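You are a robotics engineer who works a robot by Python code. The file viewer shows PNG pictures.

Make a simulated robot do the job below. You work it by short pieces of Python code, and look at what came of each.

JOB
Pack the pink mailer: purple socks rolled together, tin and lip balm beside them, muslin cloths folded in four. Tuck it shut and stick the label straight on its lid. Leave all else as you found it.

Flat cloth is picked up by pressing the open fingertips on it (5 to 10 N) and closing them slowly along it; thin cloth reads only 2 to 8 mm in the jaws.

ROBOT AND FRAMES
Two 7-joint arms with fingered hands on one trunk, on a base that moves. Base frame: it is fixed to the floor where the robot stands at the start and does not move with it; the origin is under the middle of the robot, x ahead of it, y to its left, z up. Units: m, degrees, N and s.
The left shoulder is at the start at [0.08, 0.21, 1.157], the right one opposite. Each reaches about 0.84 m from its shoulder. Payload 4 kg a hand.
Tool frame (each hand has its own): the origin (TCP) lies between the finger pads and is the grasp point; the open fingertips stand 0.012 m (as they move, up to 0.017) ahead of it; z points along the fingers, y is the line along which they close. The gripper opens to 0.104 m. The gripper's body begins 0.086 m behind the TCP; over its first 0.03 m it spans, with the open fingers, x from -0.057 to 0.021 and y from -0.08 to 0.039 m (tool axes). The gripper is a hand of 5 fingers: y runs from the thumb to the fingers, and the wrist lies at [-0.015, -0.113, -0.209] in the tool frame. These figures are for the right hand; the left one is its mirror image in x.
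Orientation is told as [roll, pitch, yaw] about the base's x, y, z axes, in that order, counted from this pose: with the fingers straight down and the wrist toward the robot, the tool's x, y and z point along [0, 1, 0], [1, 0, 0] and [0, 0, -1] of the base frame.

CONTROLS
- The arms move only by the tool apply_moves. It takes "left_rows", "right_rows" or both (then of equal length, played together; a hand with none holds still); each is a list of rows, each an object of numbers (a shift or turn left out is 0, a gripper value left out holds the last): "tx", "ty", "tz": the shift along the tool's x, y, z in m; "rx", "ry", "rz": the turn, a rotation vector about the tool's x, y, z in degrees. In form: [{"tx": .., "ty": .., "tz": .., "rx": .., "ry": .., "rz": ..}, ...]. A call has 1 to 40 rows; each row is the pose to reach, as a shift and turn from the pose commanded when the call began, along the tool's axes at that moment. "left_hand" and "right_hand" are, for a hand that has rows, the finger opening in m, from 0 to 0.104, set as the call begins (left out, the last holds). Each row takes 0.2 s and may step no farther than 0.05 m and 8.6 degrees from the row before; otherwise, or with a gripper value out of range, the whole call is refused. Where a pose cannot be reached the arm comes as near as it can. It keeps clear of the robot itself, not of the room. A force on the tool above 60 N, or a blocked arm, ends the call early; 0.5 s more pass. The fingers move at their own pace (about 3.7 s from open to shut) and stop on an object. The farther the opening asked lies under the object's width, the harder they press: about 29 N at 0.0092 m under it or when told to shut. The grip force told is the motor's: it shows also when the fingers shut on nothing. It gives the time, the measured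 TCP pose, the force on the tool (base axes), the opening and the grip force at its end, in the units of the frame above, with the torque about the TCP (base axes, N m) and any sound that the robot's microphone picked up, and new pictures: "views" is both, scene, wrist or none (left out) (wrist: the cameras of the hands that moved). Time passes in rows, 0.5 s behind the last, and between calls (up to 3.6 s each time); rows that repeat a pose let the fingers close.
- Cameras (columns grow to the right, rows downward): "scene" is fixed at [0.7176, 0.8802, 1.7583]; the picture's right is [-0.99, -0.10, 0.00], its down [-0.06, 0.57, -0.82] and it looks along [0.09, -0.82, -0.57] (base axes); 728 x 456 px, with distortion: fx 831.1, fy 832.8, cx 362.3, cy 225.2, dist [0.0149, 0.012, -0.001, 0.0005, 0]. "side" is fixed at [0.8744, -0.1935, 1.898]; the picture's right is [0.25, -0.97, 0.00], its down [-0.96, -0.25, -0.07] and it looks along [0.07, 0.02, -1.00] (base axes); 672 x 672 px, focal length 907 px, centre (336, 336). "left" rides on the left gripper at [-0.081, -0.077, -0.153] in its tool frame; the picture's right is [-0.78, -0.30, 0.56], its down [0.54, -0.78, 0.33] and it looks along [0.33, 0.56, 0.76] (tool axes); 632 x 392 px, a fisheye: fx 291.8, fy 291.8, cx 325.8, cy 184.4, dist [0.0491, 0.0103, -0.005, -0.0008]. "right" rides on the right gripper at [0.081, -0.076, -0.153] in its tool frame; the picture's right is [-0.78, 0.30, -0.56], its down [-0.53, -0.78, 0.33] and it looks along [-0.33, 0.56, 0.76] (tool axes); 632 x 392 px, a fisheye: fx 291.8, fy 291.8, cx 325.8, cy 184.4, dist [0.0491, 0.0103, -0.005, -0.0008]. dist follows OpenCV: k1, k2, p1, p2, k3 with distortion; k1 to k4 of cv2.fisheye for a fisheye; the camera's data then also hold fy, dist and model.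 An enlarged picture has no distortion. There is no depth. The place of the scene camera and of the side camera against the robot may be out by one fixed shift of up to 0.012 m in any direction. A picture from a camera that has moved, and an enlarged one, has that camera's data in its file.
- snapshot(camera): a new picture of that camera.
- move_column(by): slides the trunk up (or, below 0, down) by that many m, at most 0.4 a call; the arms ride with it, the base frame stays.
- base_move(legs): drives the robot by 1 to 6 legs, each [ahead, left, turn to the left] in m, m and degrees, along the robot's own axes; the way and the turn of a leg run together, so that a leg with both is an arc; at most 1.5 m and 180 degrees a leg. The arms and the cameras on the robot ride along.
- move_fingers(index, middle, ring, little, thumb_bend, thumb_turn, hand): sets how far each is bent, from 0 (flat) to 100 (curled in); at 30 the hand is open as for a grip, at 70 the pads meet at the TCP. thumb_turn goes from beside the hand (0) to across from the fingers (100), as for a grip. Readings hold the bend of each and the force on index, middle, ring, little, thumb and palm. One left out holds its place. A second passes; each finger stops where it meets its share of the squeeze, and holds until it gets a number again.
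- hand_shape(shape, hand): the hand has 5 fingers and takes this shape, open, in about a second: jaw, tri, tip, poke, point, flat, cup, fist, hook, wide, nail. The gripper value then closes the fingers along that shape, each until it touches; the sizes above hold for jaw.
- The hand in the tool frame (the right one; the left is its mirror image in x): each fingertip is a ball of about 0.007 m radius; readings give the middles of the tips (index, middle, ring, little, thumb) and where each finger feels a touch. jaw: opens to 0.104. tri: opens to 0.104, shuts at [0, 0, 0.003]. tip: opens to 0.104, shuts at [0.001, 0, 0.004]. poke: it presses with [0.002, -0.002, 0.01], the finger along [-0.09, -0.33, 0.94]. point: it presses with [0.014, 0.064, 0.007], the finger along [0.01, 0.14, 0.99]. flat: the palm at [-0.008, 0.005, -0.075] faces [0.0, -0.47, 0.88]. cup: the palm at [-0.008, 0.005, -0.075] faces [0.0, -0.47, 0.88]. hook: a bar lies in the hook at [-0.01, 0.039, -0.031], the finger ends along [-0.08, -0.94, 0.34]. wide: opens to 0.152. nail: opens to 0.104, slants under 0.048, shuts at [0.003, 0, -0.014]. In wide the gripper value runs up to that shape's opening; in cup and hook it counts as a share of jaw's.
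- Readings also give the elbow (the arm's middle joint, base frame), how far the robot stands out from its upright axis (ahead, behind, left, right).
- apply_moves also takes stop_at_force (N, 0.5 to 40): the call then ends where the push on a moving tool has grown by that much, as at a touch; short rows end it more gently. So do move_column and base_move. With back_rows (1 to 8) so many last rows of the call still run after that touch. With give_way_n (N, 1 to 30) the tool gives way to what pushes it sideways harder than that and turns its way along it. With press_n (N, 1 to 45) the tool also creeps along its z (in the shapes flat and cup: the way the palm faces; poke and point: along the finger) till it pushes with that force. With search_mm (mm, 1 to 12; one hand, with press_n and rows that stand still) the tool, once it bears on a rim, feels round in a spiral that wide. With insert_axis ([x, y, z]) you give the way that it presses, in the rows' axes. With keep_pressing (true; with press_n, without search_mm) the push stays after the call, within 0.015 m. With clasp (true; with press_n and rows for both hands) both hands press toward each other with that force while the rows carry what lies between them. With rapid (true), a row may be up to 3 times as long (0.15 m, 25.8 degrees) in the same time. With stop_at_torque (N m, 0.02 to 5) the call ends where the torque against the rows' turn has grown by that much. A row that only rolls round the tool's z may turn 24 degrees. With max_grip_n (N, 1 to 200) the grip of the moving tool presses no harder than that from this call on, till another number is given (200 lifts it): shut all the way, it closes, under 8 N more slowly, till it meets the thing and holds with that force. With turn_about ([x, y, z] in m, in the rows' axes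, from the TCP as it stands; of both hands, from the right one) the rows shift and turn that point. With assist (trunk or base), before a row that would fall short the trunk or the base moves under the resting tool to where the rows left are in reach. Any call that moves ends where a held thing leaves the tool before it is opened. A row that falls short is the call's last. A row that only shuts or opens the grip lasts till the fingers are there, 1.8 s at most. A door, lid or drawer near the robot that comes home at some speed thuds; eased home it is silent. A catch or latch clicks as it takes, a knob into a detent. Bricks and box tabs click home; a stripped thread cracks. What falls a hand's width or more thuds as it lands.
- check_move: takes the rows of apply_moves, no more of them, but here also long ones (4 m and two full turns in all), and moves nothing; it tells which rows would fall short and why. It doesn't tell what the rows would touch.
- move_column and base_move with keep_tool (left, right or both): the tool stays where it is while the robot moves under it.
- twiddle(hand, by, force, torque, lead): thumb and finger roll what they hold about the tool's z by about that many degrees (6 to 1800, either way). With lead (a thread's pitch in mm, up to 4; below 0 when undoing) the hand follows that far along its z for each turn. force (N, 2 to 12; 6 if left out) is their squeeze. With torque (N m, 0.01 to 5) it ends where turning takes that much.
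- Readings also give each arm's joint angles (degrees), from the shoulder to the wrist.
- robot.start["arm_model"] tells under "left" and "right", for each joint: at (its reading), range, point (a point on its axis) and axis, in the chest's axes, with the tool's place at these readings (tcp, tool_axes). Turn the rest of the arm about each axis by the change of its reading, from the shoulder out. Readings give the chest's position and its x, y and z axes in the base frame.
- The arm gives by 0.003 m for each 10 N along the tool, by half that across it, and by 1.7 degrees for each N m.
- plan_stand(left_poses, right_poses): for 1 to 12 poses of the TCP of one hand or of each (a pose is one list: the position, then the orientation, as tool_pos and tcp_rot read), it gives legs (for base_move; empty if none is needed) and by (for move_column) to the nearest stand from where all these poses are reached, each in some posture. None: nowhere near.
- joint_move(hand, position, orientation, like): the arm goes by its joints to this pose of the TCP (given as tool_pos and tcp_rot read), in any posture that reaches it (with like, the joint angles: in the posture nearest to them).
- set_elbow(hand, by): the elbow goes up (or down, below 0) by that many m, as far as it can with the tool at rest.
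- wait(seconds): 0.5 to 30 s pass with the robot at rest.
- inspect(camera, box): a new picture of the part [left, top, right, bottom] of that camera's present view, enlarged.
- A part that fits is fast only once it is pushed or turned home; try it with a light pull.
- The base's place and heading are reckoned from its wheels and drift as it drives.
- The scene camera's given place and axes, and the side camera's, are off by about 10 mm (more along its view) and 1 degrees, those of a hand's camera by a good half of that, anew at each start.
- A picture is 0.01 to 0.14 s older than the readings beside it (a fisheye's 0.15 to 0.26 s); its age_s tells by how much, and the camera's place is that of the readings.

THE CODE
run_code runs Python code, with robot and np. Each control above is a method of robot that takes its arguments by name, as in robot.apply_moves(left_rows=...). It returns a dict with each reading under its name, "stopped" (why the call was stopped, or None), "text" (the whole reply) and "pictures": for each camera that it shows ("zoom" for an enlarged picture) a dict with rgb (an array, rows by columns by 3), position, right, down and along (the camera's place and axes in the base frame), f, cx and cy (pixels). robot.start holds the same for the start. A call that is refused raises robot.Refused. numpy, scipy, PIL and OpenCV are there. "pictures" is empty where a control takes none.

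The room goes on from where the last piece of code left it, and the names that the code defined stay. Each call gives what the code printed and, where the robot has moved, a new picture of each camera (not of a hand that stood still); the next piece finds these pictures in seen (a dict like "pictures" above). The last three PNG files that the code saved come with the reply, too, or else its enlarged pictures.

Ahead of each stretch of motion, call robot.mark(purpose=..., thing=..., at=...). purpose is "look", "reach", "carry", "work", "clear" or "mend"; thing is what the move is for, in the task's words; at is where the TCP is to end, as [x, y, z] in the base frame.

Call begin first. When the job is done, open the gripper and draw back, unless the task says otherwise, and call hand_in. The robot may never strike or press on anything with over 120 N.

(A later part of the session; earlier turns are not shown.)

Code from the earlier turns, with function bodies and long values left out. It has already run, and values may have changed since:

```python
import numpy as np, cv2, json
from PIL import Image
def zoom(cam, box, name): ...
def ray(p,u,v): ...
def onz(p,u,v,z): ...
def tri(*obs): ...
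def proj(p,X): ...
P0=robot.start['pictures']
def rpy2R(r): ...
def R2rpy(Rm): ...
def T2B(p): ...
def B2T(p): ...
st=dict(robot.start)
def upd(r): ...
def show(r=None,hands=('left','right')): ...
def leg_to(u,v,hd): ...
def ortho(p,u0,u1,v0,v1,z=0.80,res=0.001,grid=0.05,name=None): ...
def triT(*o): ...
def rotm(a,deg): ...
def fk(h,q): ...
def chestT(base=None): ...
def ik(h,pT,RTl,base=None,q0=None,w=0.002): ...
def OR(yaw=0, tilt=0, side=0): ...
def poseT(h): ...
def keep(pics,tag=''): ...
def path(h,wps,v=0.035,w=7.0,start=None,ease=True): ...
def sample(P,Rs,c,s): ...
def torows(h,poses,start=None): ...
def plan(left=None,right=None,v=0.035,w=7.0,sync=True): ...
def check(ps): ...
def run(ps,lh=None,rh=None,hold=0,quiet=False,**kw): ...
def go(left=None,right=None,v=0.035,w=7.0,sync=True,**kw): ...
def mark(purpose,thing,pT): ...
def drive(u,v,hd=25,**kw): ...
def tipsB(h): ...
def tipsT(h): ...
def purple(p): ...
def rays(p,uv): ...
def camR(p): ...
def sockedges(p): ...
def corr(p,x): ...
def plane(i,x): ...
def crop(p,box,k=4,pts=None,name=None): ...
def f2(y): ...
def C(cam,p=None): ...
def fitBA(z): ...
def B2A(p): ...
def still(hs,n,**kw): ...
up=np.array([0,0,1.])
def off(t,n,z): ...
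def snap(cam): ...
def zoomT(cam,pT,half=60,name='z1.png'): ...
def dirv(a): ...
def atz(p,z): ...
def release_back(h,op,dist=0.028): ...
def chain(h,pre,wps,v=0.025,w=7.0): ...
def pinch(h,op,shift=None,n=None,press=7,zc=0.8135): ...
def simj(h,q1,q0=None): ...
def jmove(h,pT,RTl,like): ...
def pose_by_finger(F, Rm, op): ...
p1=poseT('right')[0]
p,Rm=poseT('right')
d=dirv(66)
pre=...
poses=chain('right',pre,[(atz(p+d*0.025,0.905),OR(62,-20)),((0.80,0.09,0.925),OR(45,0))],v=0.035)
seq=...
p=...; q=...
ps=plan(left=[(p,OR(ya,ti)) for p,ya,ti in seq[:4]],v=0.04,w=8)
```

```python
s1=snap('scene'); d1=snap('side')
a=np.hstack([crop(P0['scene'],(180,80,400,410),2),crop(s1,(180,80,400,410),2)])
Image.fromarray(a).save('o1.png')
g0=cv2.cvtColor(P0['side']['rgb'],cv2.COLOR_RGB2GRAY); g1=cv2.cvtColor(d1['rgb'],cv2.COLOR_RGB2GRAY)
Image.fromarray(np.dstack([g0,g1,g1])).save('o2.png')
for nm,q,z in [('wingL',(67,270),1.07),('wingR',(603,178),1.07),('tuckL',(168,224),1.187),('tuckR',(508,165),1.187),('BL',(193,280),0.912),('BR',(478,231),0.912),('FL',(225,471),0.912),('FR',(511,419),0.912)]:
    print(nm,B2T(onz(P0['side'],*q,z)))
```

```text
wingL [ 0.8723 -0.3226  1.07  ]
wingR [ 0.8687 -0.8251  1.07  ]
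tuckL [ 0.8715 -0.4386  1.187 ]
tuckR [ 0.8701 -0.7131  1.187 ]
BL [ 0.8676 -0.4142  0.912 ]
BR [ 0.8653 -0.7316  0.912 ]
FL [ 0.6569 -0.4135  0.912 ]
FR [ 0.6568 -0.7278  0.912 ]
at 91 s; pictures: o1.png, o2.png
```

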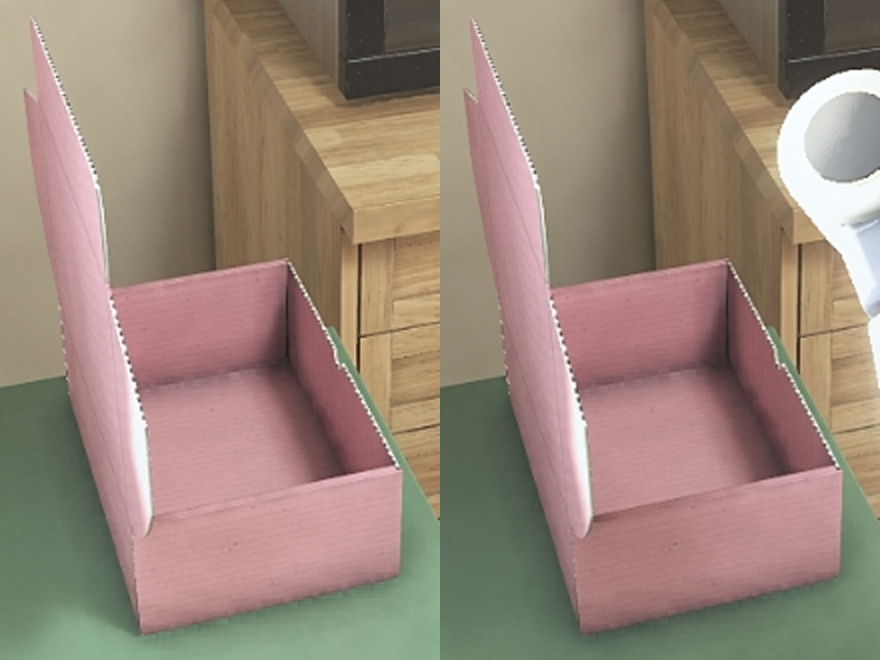

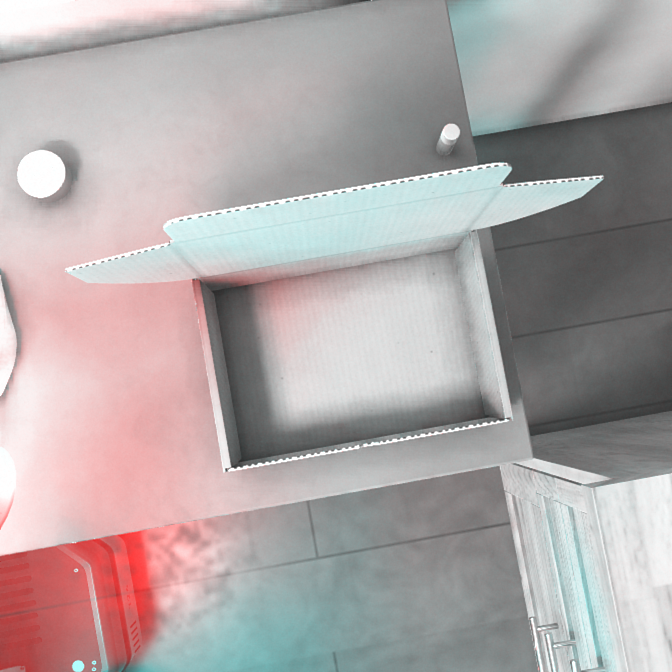

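```python
def pose_by_thumb(T,Rm,op): return T-Rm@np.array([0,-op/2-0.007,0.003]),Rm
d=dirv(61); e0=np.array([0.797,0.209,0])
Tp=atz(e0+d*0.048,0.823); Rg=OR(-119,-13)
pz=pose_by_thumb(Tp,Rg,0.05)
mark('reach','purple socks',pz[0])
r=go(left=[(pz[0]+[0,0.03,0.075],OR(-105,-10)),(pz[0]+up*0.035,Rg),pz],v=0.022,w=8,lh=0.05)
print(tipsT('left'))
za=zoomT('right',(0.81,0.235,0.82),55,'z1.png'); zb=zoomT('left',(0.81,0.235,0.82),90,'z2.png')
```

```text
t 94.8 stopped: None
  left T [0.8043 0.222  0.8197] rot [-0.1, 13.1, -94.3] F [0.4, 0.3, 2.4] open 0.0498 grip 0.2 ff [0.4, 0.1, 0.0, 0.0, 0.0, 0.0] elbowT [0.6499 0.4947 1.087 ] q [31.9, 42.9, -88.1, 74.8, 67.4, -74.2, -78.3]
  base T [0.4128 0.1598] 25.1 chest z 1.3068
    ["left joints allow a turn about the tool's z of: [70.0, -180.0]"]
[[0.7837 0.198  0.8082]
 [0.7982 0.1906 0.8091]
 [0.8131 0.1815 0.8126]
 [0.8239 0.1695 0.8237]
 [0.8209 0.2515 0.8237]]
at 95 s; pictures: scene, left, side, z1.png, z2.png
```

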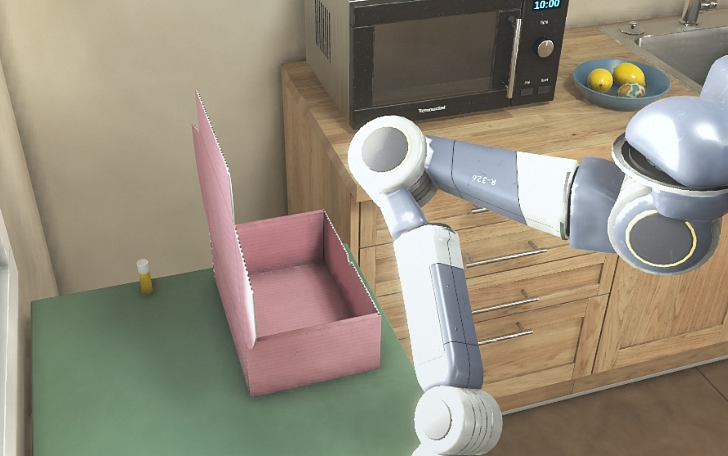

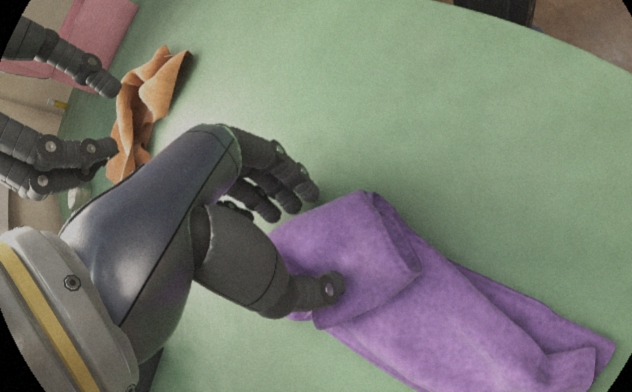

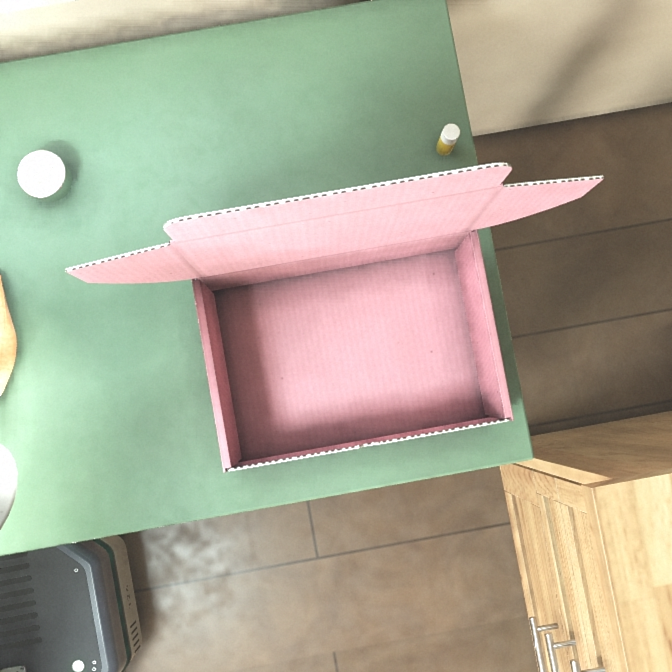

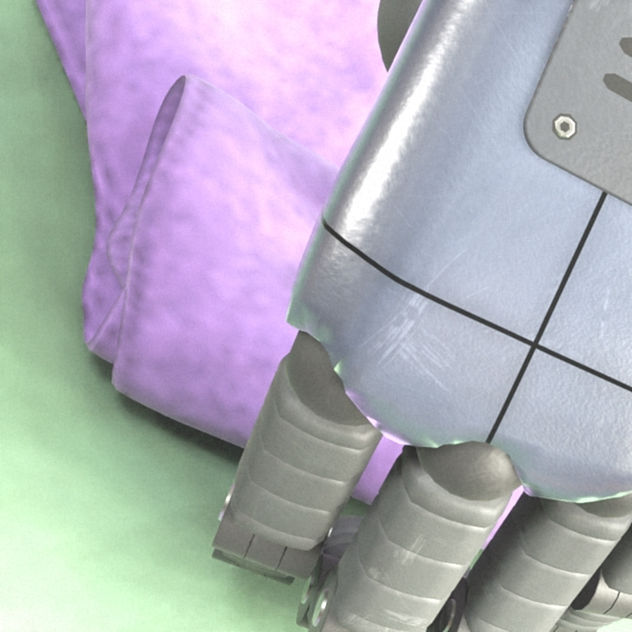

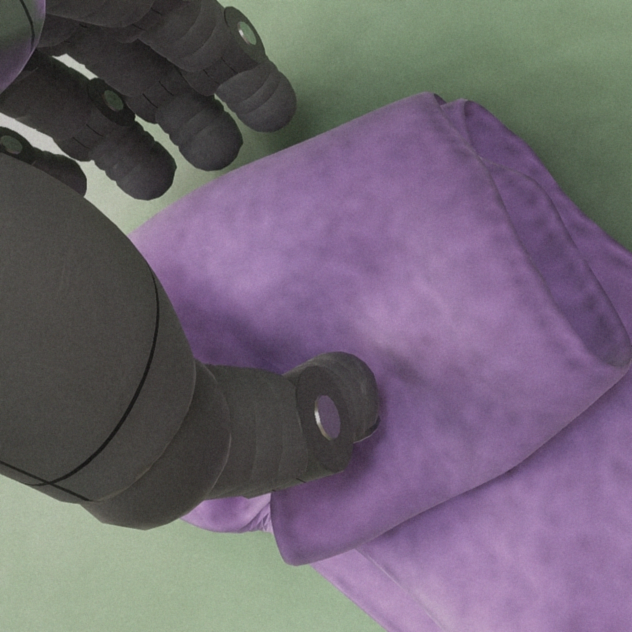

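```python
Tp=atz(e0+d*0.046,0.8185)
ops=[0.048,0.043,0.0375,0.032,0.026,0.021,0.015,0.010,0.008]
mark('work','purple socks',(0.815,0.30,0.84))
def scoop(Tp,yaw,ops,zf=0.809): return [pose_by_thumb(Tp,OR(yaw,-min(24,np.degrees(np.arcsin((Tp[2]-zf)/(o+0.014))))),o) for o in ops]
r=run({'left':scoop(Tp,-119,ops)},lh=0.0); print(tipsT('left'))
zb=zoomT('left',(0.81,0.245,0.82),90,'z1.png')
p1=poseT('left')[0]; d2=dirv(74)
ps=plan(left=[(atz(p1+d2*0.006,0.838),OR(-116,-8)),(atz(p1+d2*0.026,0.856),OR(-106,12))],v=0.012,w=7)
print(check(ps).split('\n')[0]); r=run(ps)
za=zoomT('right',(0.815,0.26,0.83),55,'z2.png'); zb=zoomT('left',(0.815,0.27,0.84),100,'z3.png')
```

```text
t 97.0 stopped: None
  left T [0.8136 0.2392 0.8168] rot [0.1, 23.8, -93.8] F [0.4, -1.1, 1.3] open 0.0043 grip 15.4 ff [0.1, 0.1, 0.1, 0.0, 0.1, 0.0] elbowT [0.6603 0.4932 1.093 ] q [29.8, 44.5, -91.2, 77.1, 57.8, -74.9, -69.7]
  base T [0.4128 0.1598] 25.1 chest z 1.3068
    ["left joints allow a turn about the tool's z of: [60.0, -180.0]"]
[[0.8075 0.2422 0.8119]
 [0.8231 0.2328 0.8117]
 [0.8383 0.2246 0.8172]
 [0.848  0.2112 0.8268]
 [0.825  0.2615 0.8229]]
every row is in reach
t 100.5 stopped: None
  left T [0.8206 0.2667 0.8549] rot [0.4, -11.8, -81.1] F [-0.2, -2.2, 0.4] open 0.0 grip 28.8 ff [0.0, 0.1, 0.0, 0.0, 0.0, 0.0] elbowT [0.5956 0.52   1.07  ] q [48.1, 38.5, -77.7, 68.7, 87.4, -81.3, -95.3]
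  base T [0.4128 0.1598] 25.1 chest z 1.3077
    ["left joints allow a turn about the tool's z of: [110.0, -200.0]"]
at 100 s; pictures: scene, left, side, z1.png, z2.png, z3.png
```

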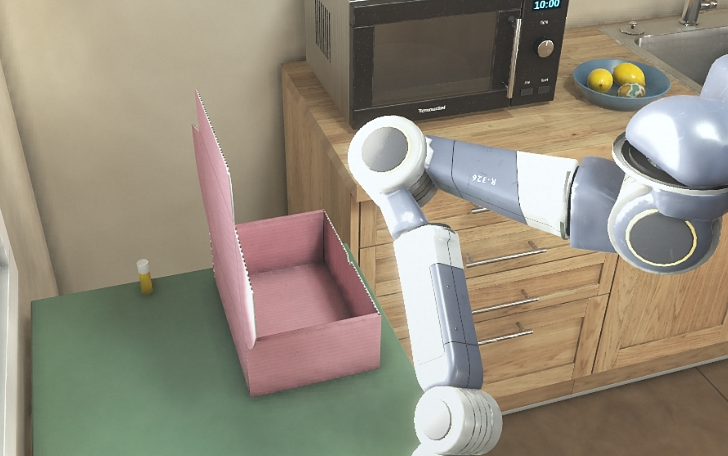

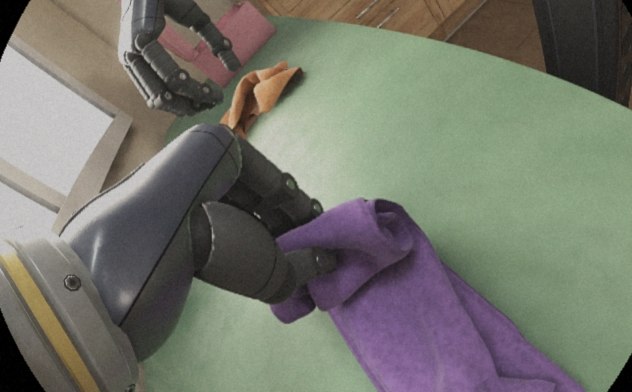

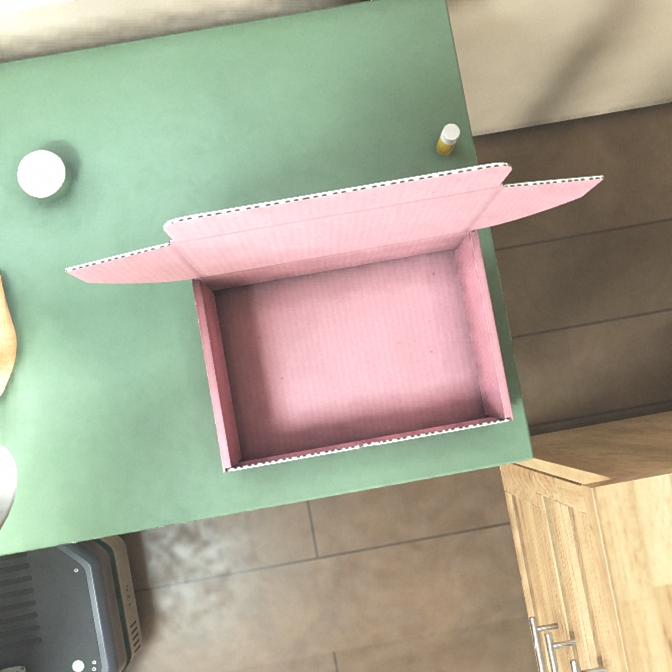

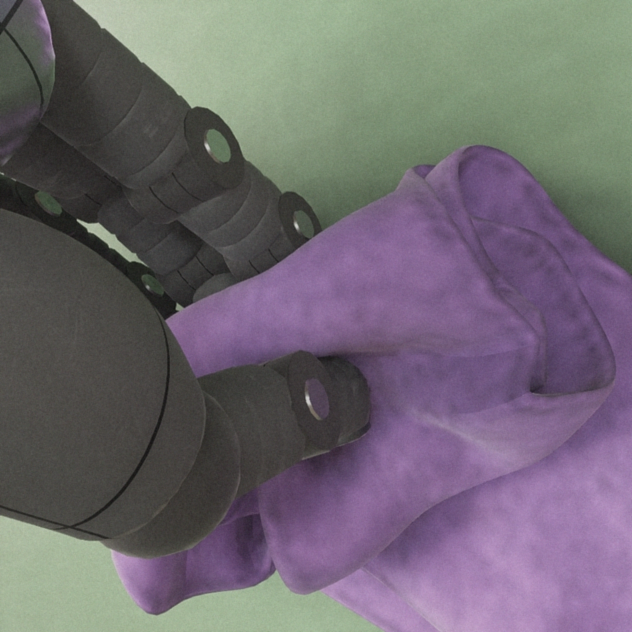

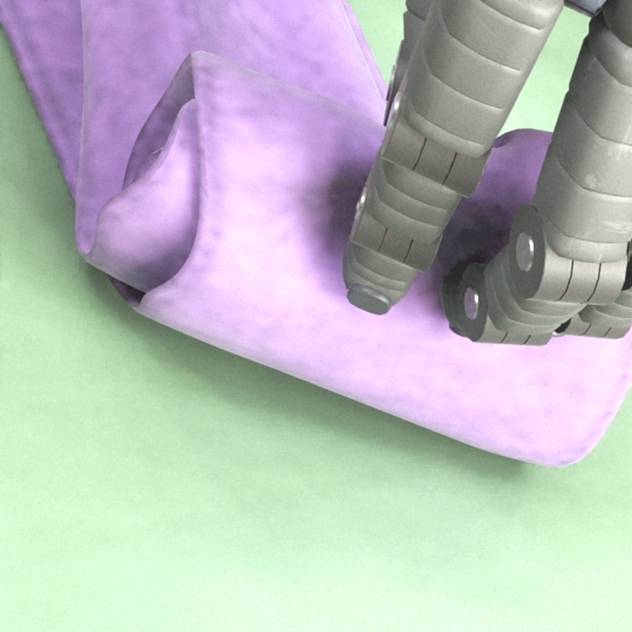

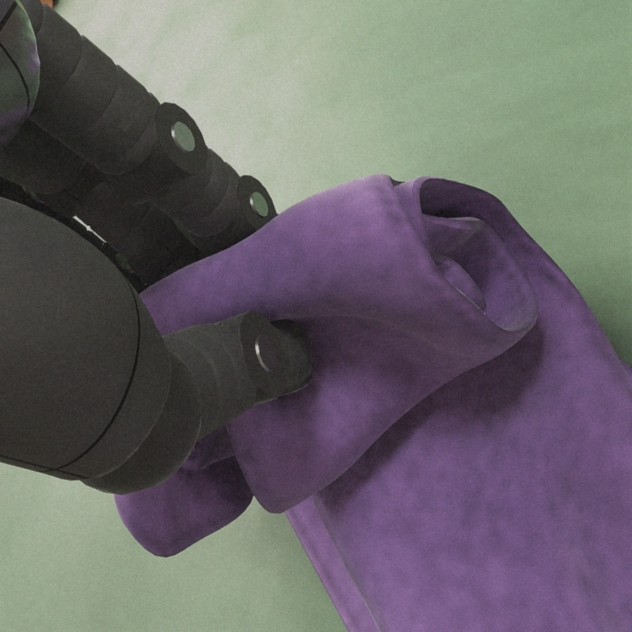

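```python
ps=plan(left=[((0.820,0.293,0.85),OR(-94,30)),((0.816,0.308,0.836),OR(-86,43))],v=0.012,w=7)
print(check(ps).split('\n')[0]); r=run(ps)
za=zoomT('right',(0.815,0.29,0.83),55,'z1.png')
p,Rm=poseT('left'); d=dirv(94)
pre=[(p+up*0.002,Rm),(p+up*0.004+d*0.004,OR(-86,42)),(p+up*0.007+d*0.013,OR(-86,40)),(p+up*0.012+d*0.024,OR(-86,37)),(p+up*0.02+d*0.033,OR(-86,33)),(p+up*0.036+d*0.036,OR(-86,27))]
poses=chain('left',pre,[(atz(p+d*0.02,0.895),OR(-88,10)),(atz(p-d*0.01,0.885),OR(-92,-12))],v=0.03)
print(check({'left':poses}).split('\n')[0])
r=run({'left':poses},lh=0.055)
za=zoomT('right',(0.815,0.29,0.82),55,'z2.png')
im=ortho(snap('left'),0.68,0.92,0.18,0.48,z=0.82,res=0.0004,name='o1.png')
```

```text
every row is in reach
t 102.4 stopped: None
  left T [0.816  0.3075 0.8368] rot [-0.1, -43.1, -60.8] F [-2.5, -1.0, 4.1] open 0.0 grip 28.6 ff [0.1, 0.1, 0.0, 0.0, 0.0, 0.0] elbowT [0.5434 0.4958 1.04  ] q [58.5, 28.4, -66.1, 46.0, 108.0, -90.6, -118.9]
  base T [0.4128 0.1598] 25.1 chest z 1.3073
    ["left joints allow a turn about the tool's z of: [70.0, -160.0]"]
every row is in reach
t 105.3 stopped: None
  left T [0.8173 0.2972 0.8847] rot [-0.3, 12.2, -67.3] F [0.3, 0.5, 0.2] open 0.055 grip 0.0 ff [0.0, 0.0, 0.0, 0.0, 0.0, 0.1] elbowT [0.5906 0.5378 1.08  ] q [52.5, 41.0, -84.3, 90.0, 62.3, -81.1, -60.0]
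  base T [0.4128 0.1598] 25.1 chest z 1.3073
    ["left joints allow a turn about the tool's z of: [150.0, -190.0]"]
at 105 s; pictures: scene, left, side, z1.png, z2.png, o1.png
```

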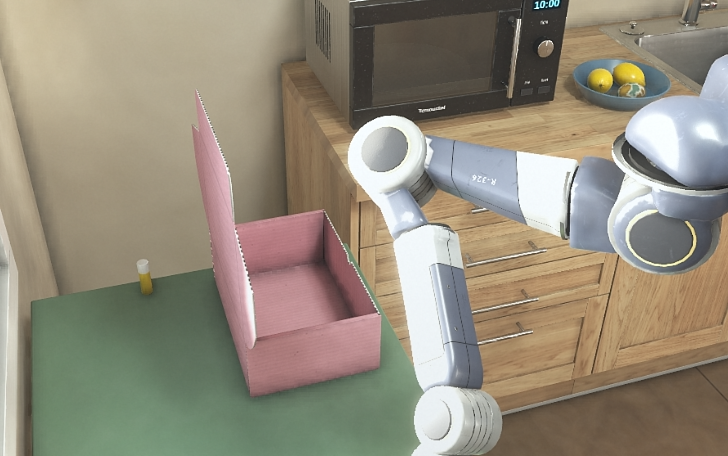

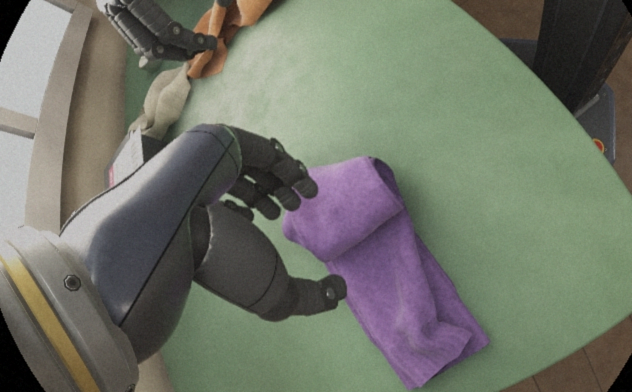

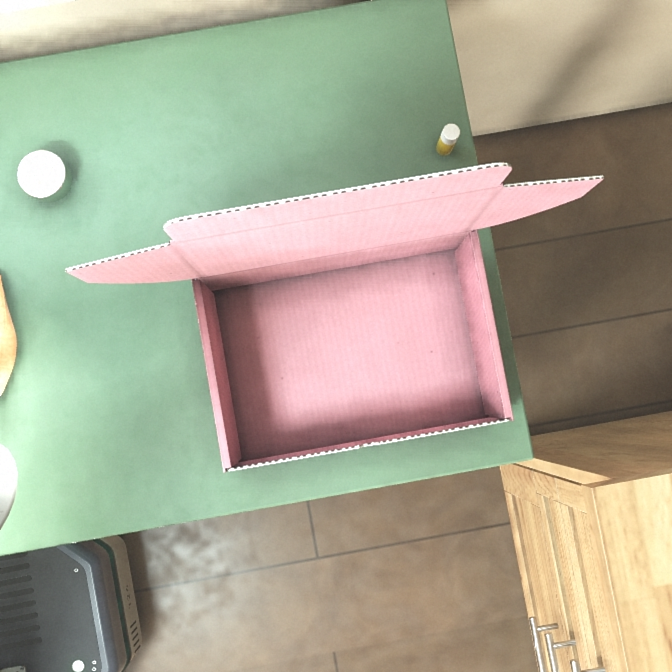

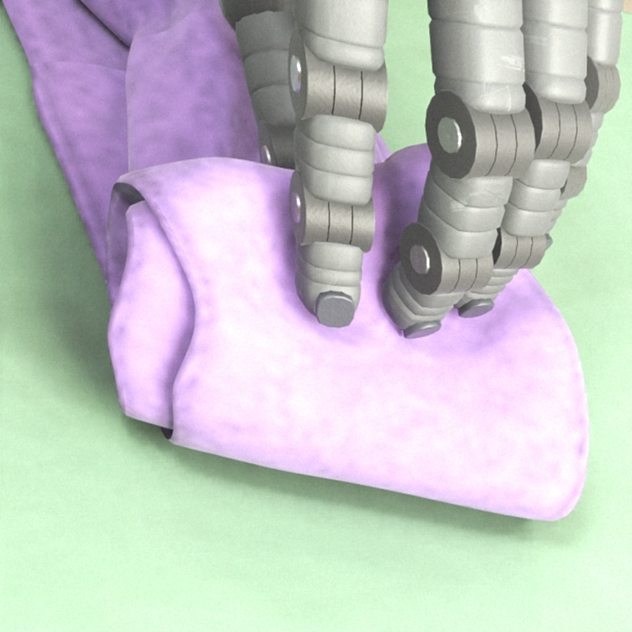

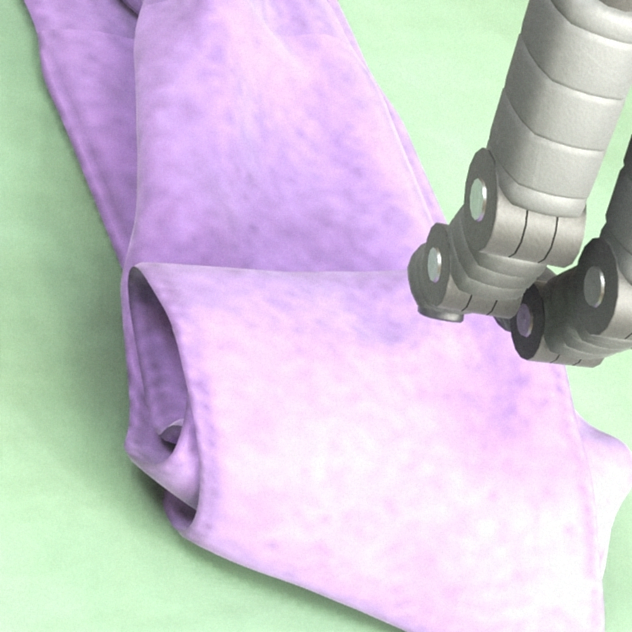

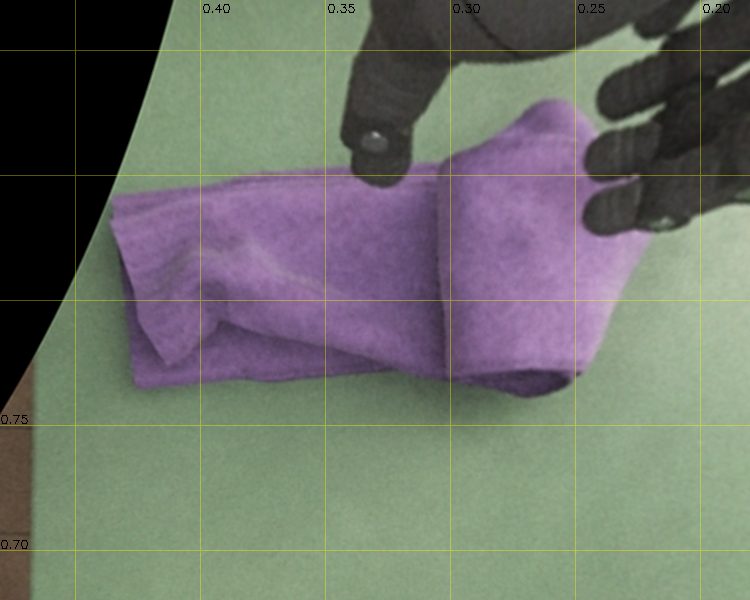

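```python
za=zoomT('left',(0.79,0.27,0.82),55,'z1.png'); zb=zoomT('right',(0.81,0.262,0.82),45,'z2.png')
for nm in('z1.png','z2.png'):
    im=np.array(Image.open(nm)); lab=cv2.cvtColor(im,cv2.COLOR_RGB2LAB); lab[...,0]=cv2.createCLAHE(3.0,(4,4)).apply(lab[...,0]); Image.fromarray(cv2.cvtColor(lab,cv2.COLOR_LAB2RGB)).save(nm)
```

```text
at 105 s; pictures: z1.png, z2.png
```

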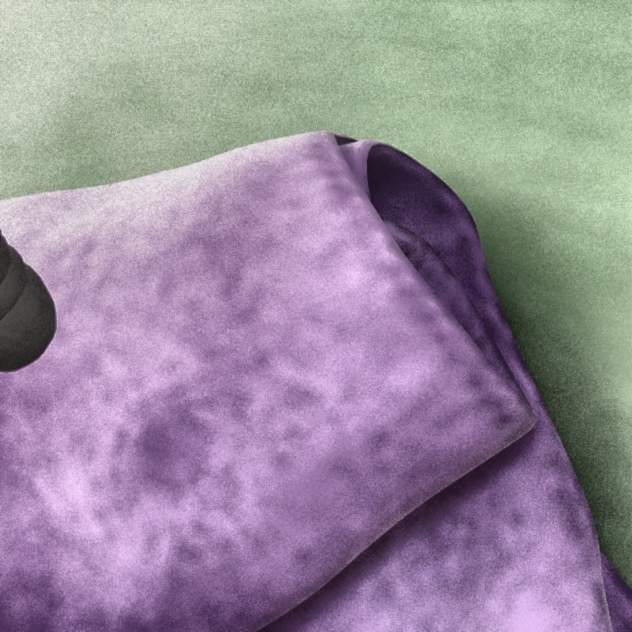

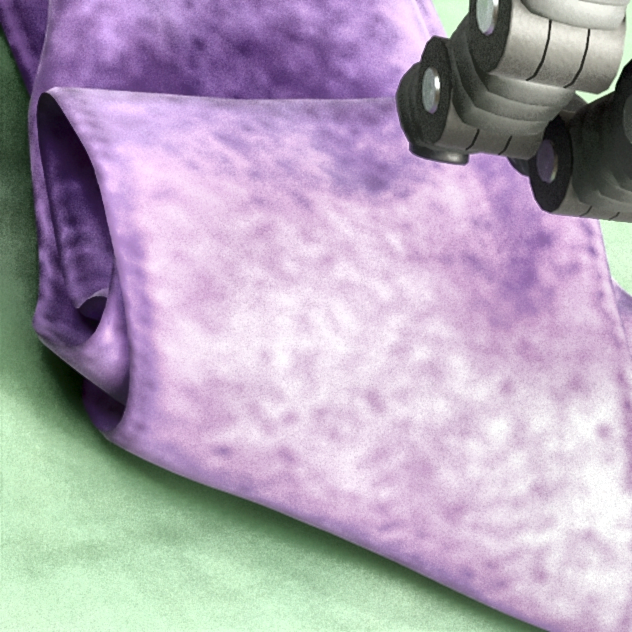

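```python
g=np.array([0.808,0.402,0.822])
mark('reach','purple socks',g)
ps=plan(left=[((0.81,0.385,0.865),OR(-87,-3)),(g,OR(-85,0))],right=[((0.79,0.06,0.93),OR(50,0)),((0.78,0.03,0.935),OR(55,0))],v=0.022)
print(check(ps).split('\n')[0]); r=run(ps,lh=0.030)
za=zoomT('left',(0.805,0.40,0.81),90,'z1.png')
```

```text
every row is in reach
t 108.0 stopped: None
  left T [0.8074 0.4024 0.8208] rot [0.0, -0.1, -60.3] F [-0.8, -1.1, 0.8] open 0.0281 grip 0.1 ff [0.1, 0.0, 0.0, 0.1, 0.0, 0.0] elbowT [0.5126 0.5433 1.063 ] q [75.1, 35.7, -85.6, 75.6, 73.7, -78.0, -89.6]
  right T [0.7799 0.0312 0.9355] rot [0.1, 0.1, 79.6] F [0.2, -0.7, -0.4] open 0.0346 grip 0.0 ff [0.1, 0.0, 0.1, 0.0, 0.0, 0.0] elbowT [ 0.6686 -0.2864  1.346 ] q [50.1, 94.7, -136.1, 115.3, 29.8, -14.5, 53.5]
  base T [0.4128 0.1598] 25.1 chest z 1.3071
    ["left joints allow a turn about the tool's z of: [130.0, -180.0]", "right joints allow a turn about the tool's z of: [100.0, -20.0]"]
at 108 s; pictures: scene, right, left, side, z1.png
```

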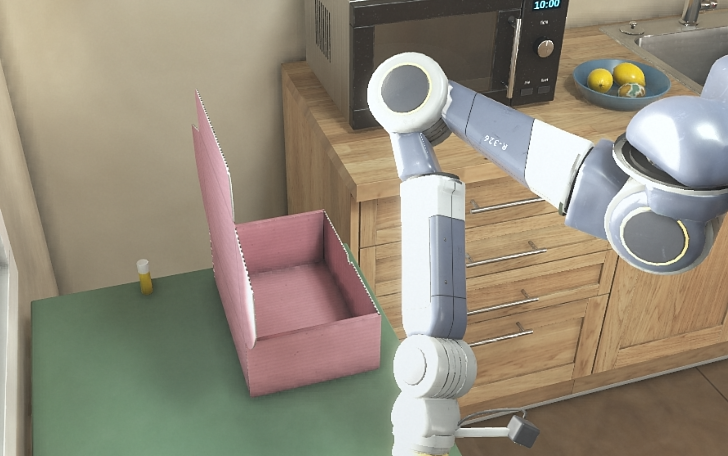

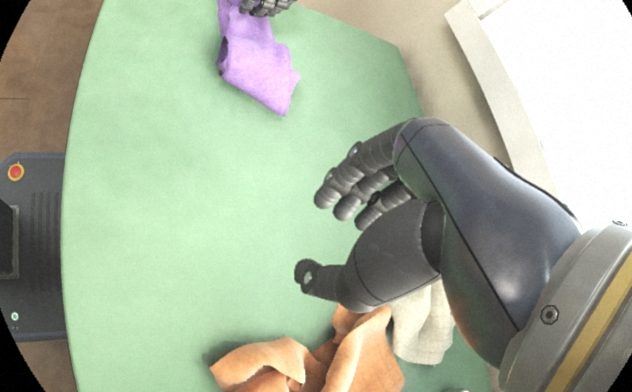

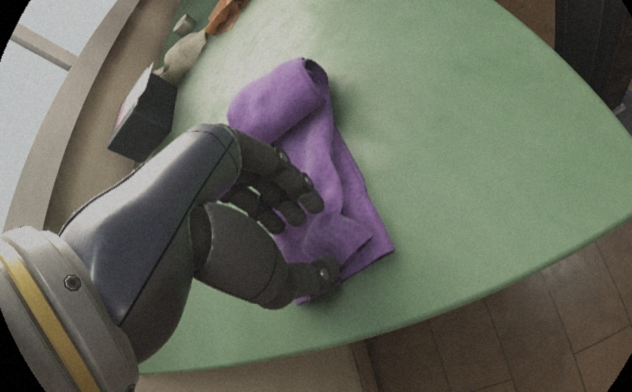

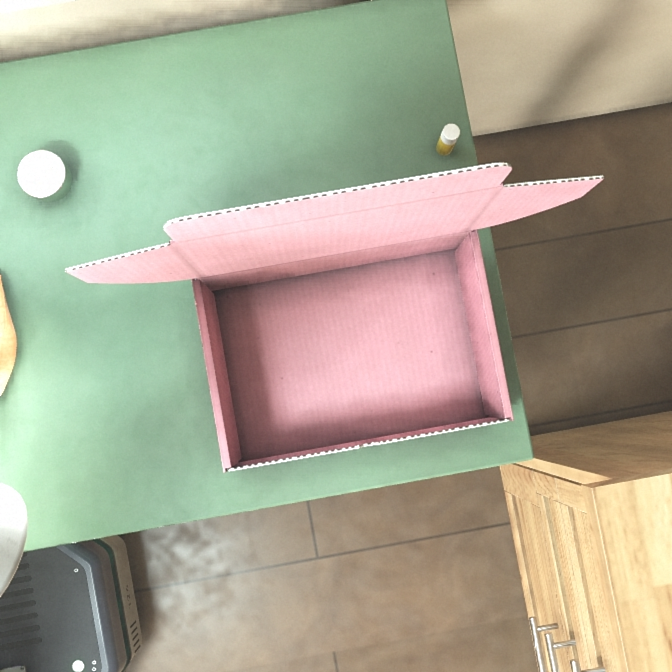

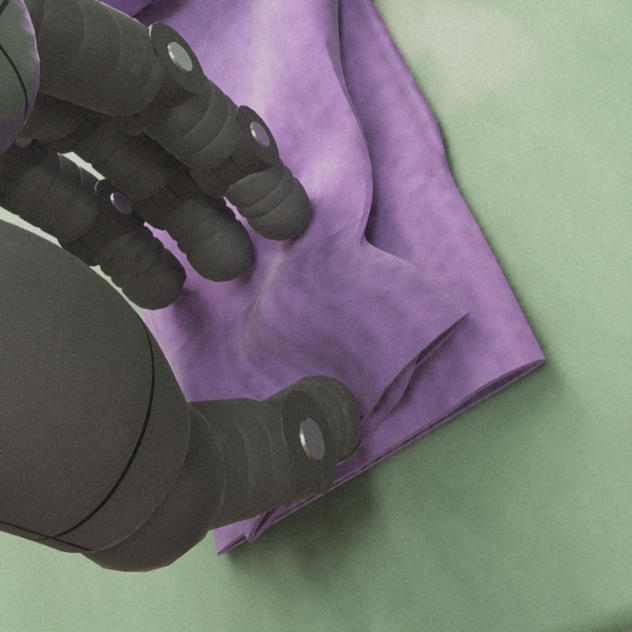

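```python
mark('work','purple socks',(0.815,0.26,0.85))
d=dirv(-85)
r=pinch('left',0.028,d*0.008,zc=0.814)
p1=poseT('left')[0]
ps=plan(left=[(atz(p1+d*0.008,0.84),OR(-86,-4)),((0.811,0.35,0.878),OR(-88,-14)),((0.814,0.31,0.885),OR(-92,-24))],v=0.015,w=7)
print(check(ps).split('\n')[0]); r=run(ps)
za=zoomT('left',(0.805,0.33,0.83),110,'z1.png')
```

```text
t 110.8 stopped: None
  left T [0.8084 0.3936 0.8164] rot [0.0, -0.3, -59.8] F [-1.4, -0.4, 6.4] open 0.0 grip 29.5 ff [0.0, 0.0, 0.1, 0.0, 0.1, 0.0] elbowT [0.5141 0.5393 1.06  ] q [74.4, 34.7, -85.6, 75.3, 73.0, -77.0, -89.0]
  base T [0.4128 0.1598] 25.1 chest z 1.3071
    ["left joints allow a turn about the tool's z of: [130.0, -180.0]"]
every row is in reach
t 113.6 stopped: None
  left T [0.8129 0.3096 0.8821] rot [0.2, 23.8, -67.0] F [-0.3, 0.2, -0.7] open 0.0 grip 29.2 ff [0.1, 0.0, 0.1, 0.0, 0.0, 0.0] elbowT [0.6112 0.537  1.089 ] q [48.0, 43.5, -87.4, 92.0, 53.6, -84.6, -50.8]
  base T [0.4128 0.1598] 25.1 chest z 1.3069
   off target left 0.0031 0.3
    ["left joints allow a turn about the tool's z of: [150.0, -190.0]"]
at 115 s; pictures: scene, left, side, z1.png
```

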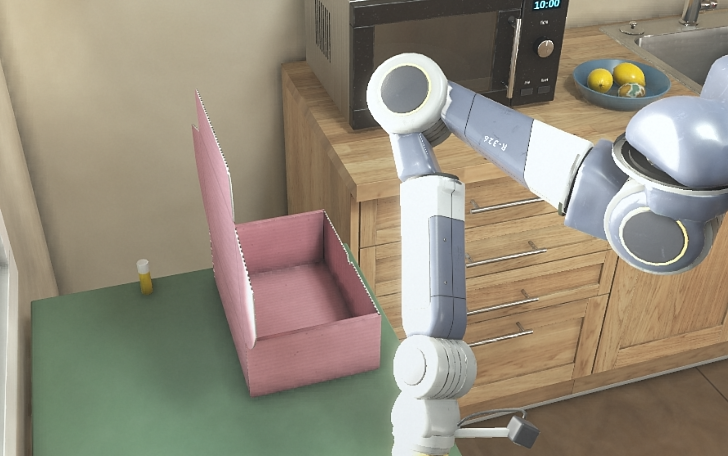

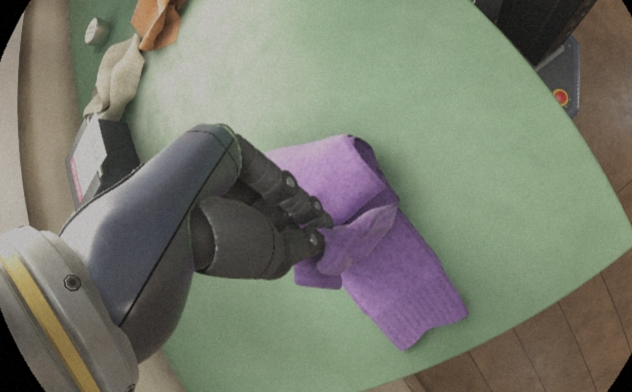

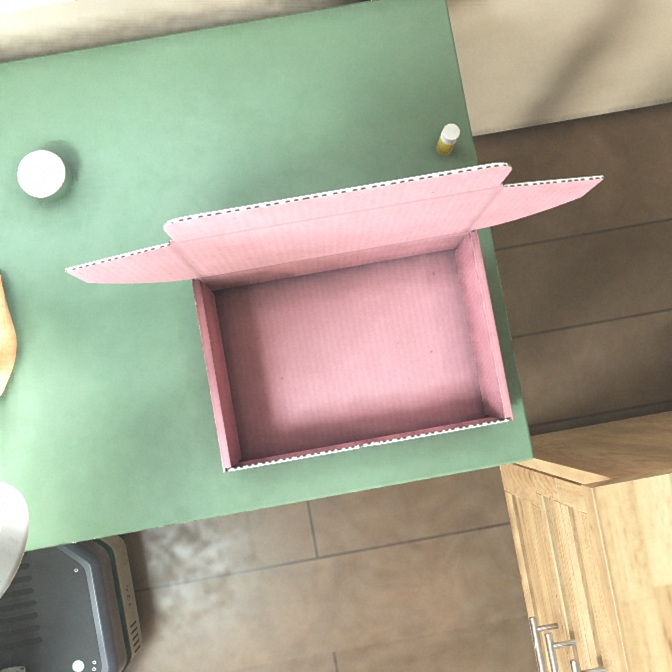

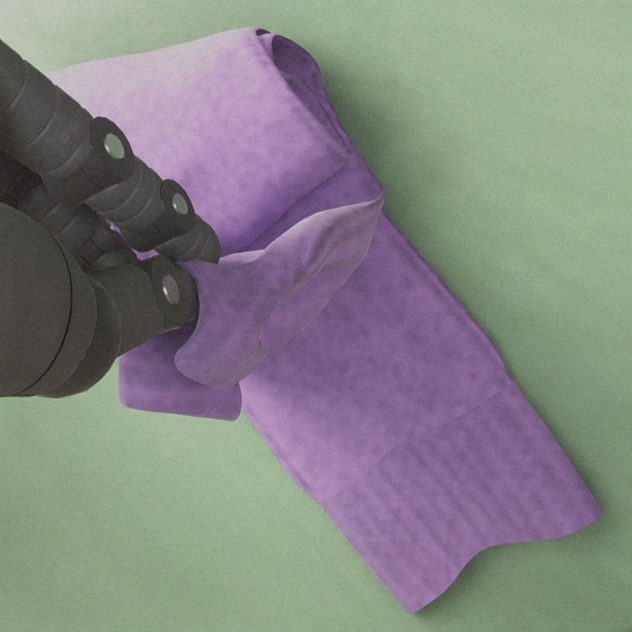

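```python
ps=plan(left=[((0.817,0.275,0.872),OR(-96,-36)),((0.818,0.247,0.85),OR(-98,-46))],v=0.013,w=7)
print(check(ps).split('\n')[0]); r=run(ps)
za=zoomT('right',(0.815,0.26,0.83),45,'z1.png')
pre,kw=release_back('left',0.028,0.03)
g=np.array([0.801,0.401,0.822])
poses=chain('left',pre,[((0.815,0.25,0.915),OR(-94,-28)),((0.805,0.36,0.895),OR(-87,-6)),(g+up*0.025,OR(-85,0)),(g,OR(-85,0))],v=0.03)
print(check({'left':poses}).split('\n')[0])
r=run({'left':poses},**kw)
za=zoomT('right',(0.815,0.27,0.83),45,'z2.png');za=zoomT('left',(0.805,0.35,0.81),130,'z3.png')
```

```text
every row is in reach
t 122.3 stopped: None
  left T [0.8183 0.2469 0.8501] rot [0.0, 46.4, -73.3] F [-0.2, 0.8, -0.7] open 0.0 grip 29.6 ff [0.0, 0.0, 0.0, 0.0, 0.0, 0.0] elbowT [0.6969 0.4463 1.105 ] q [14.7, 47.9, -87.5, 75.6, 42.9, -89.8, -35.0]
  base T [0.4128 0.1598] 25.1 chest z 1.3069
    ["left joints allow a turn about the tool's z of: [80.0, -150.0]"]
every row is in reach
t 128.2 stopped: None
  left T [0.8001 0.4017 0.8215] rot [-0.2, 0.0, -59.8] F [-1.5, -0.8, 0.3] open 0.0297 grip 0.1 ff [0.0, 0.0, 0.1, 0.0, 0.0, 0.0] elbowT [0.504  0.5318 1.054 ] q [77.2, 32.8, -84.1, 77.3, 70.3, -80.4, -89.6]
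  base T [0.4128 0.1598] 25.1 chest z 1.3073
    ["left joints allow a turn about the tool's z of: [130.0, -180.0]"]
at 128 s; pictures: scene, left, side, z1.png, z2.png, z3.png
```

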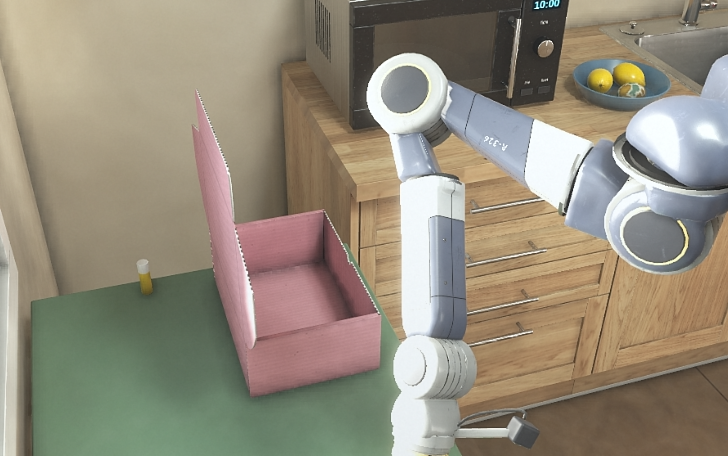

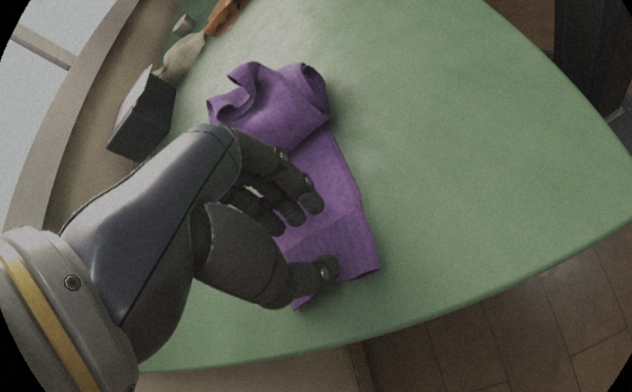

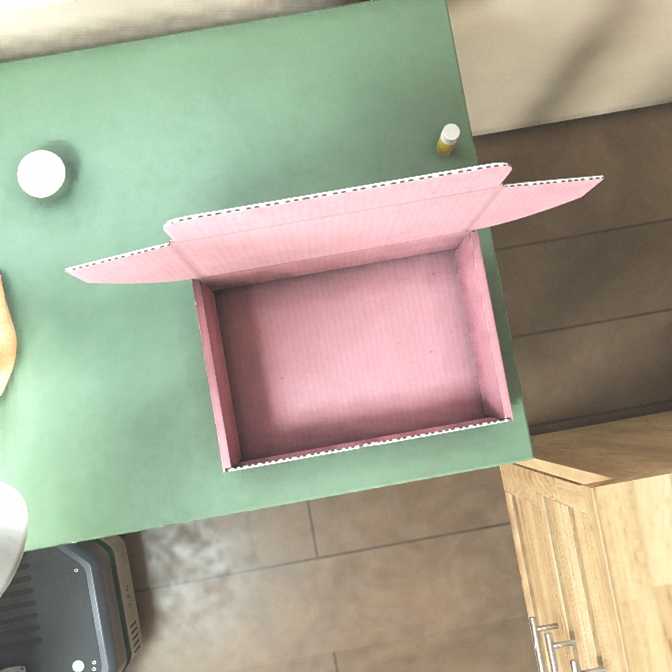

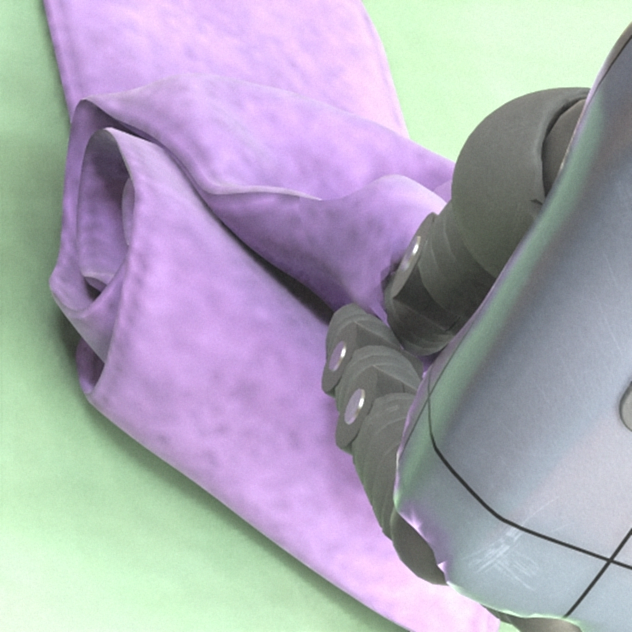

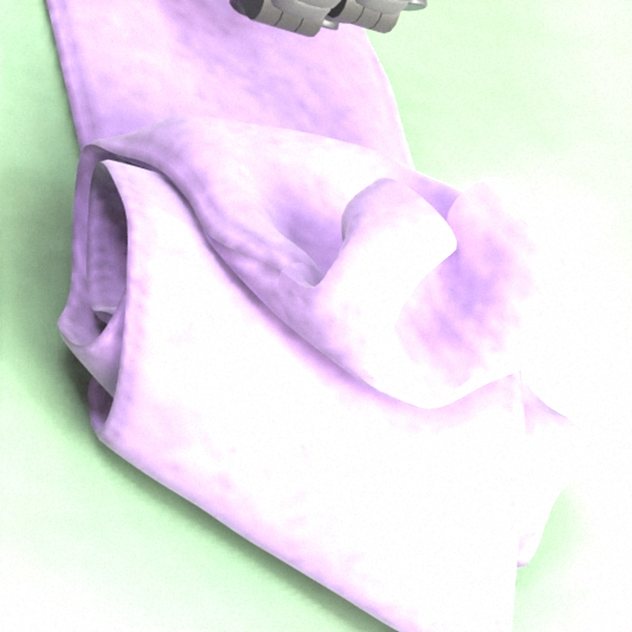

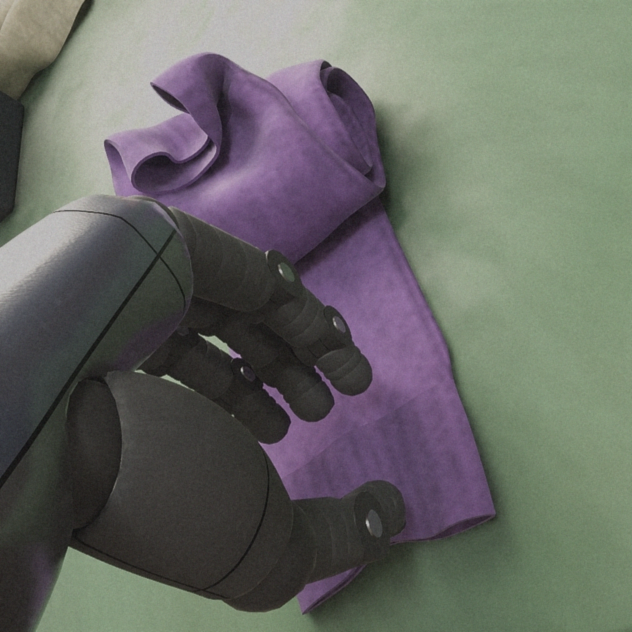

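```python
r=pinch('left',0.03,dirv(-85)*0.0,zc=0.813)
p1=poseT('left')[0]
ps=plan(left=[(atz(p1+d*0.01,0.84),OR(-86,-4)),((0.807,0.36,0.876),OR(-88,-14)),((0.811,0.315,0.882),OR(-91,-26)),((0.814,0.28,0.868),OR(-94,-38)),((0.816,0.248,0.852),OR(-96,-48))],v=0.015,w=7)
print(check(ps).split('\n')[0]); r=run(ps)
za=zoomT('right',(0.815,0.26,0.83),45,'z1.png');za=zoomT('left',(0.81,0.27,0.83),110,'z2.png')
```

```text
t 132.4 stopped: None
  left T [0.7998 0.4013 0.8132] rot [-0.2, -0.2, -59.8] F [-1.8, -0.3, 6.8] open 0.0018 grip 29.3 ff [0.1, 0.0, 0.1, 0.1, 0.1, 0.0] elbowT [0.505  0.5292 1.053 ] q [76.6, 32.3, -83.8, 75.5, 70.2, -79.6, -90.9]
  base T [0.4128 0.1598] 25.1 chest z 1.3073
    ["left joints allow a turn about the tool's z of: [130.0, -180.0]"]
every row is in reach
t 136.8 stopped: None
  left T [0.8166 0.2477 0.8499] rot [-0.1, 48.2, -71.1] F [1.1, 1.0, -0.1] open 0.0007 grip 29.1 ff [0.0, 0.0, 0.0, 0.2, 0.0, 0.0] elbowT [0.6922 0.4386 1.098 ] q [13.0, 46.1, -84.5, 74.3, 39.9, -92.2, -33.8]
  base T [0.4128 0.1598] 25.1 chest z 1.3072
    ["left joints allow a turn about the tool's z of: [80.0, -150.0]"]
at 137 s; pictures: scene, left, side, z1.png, z2.png
```

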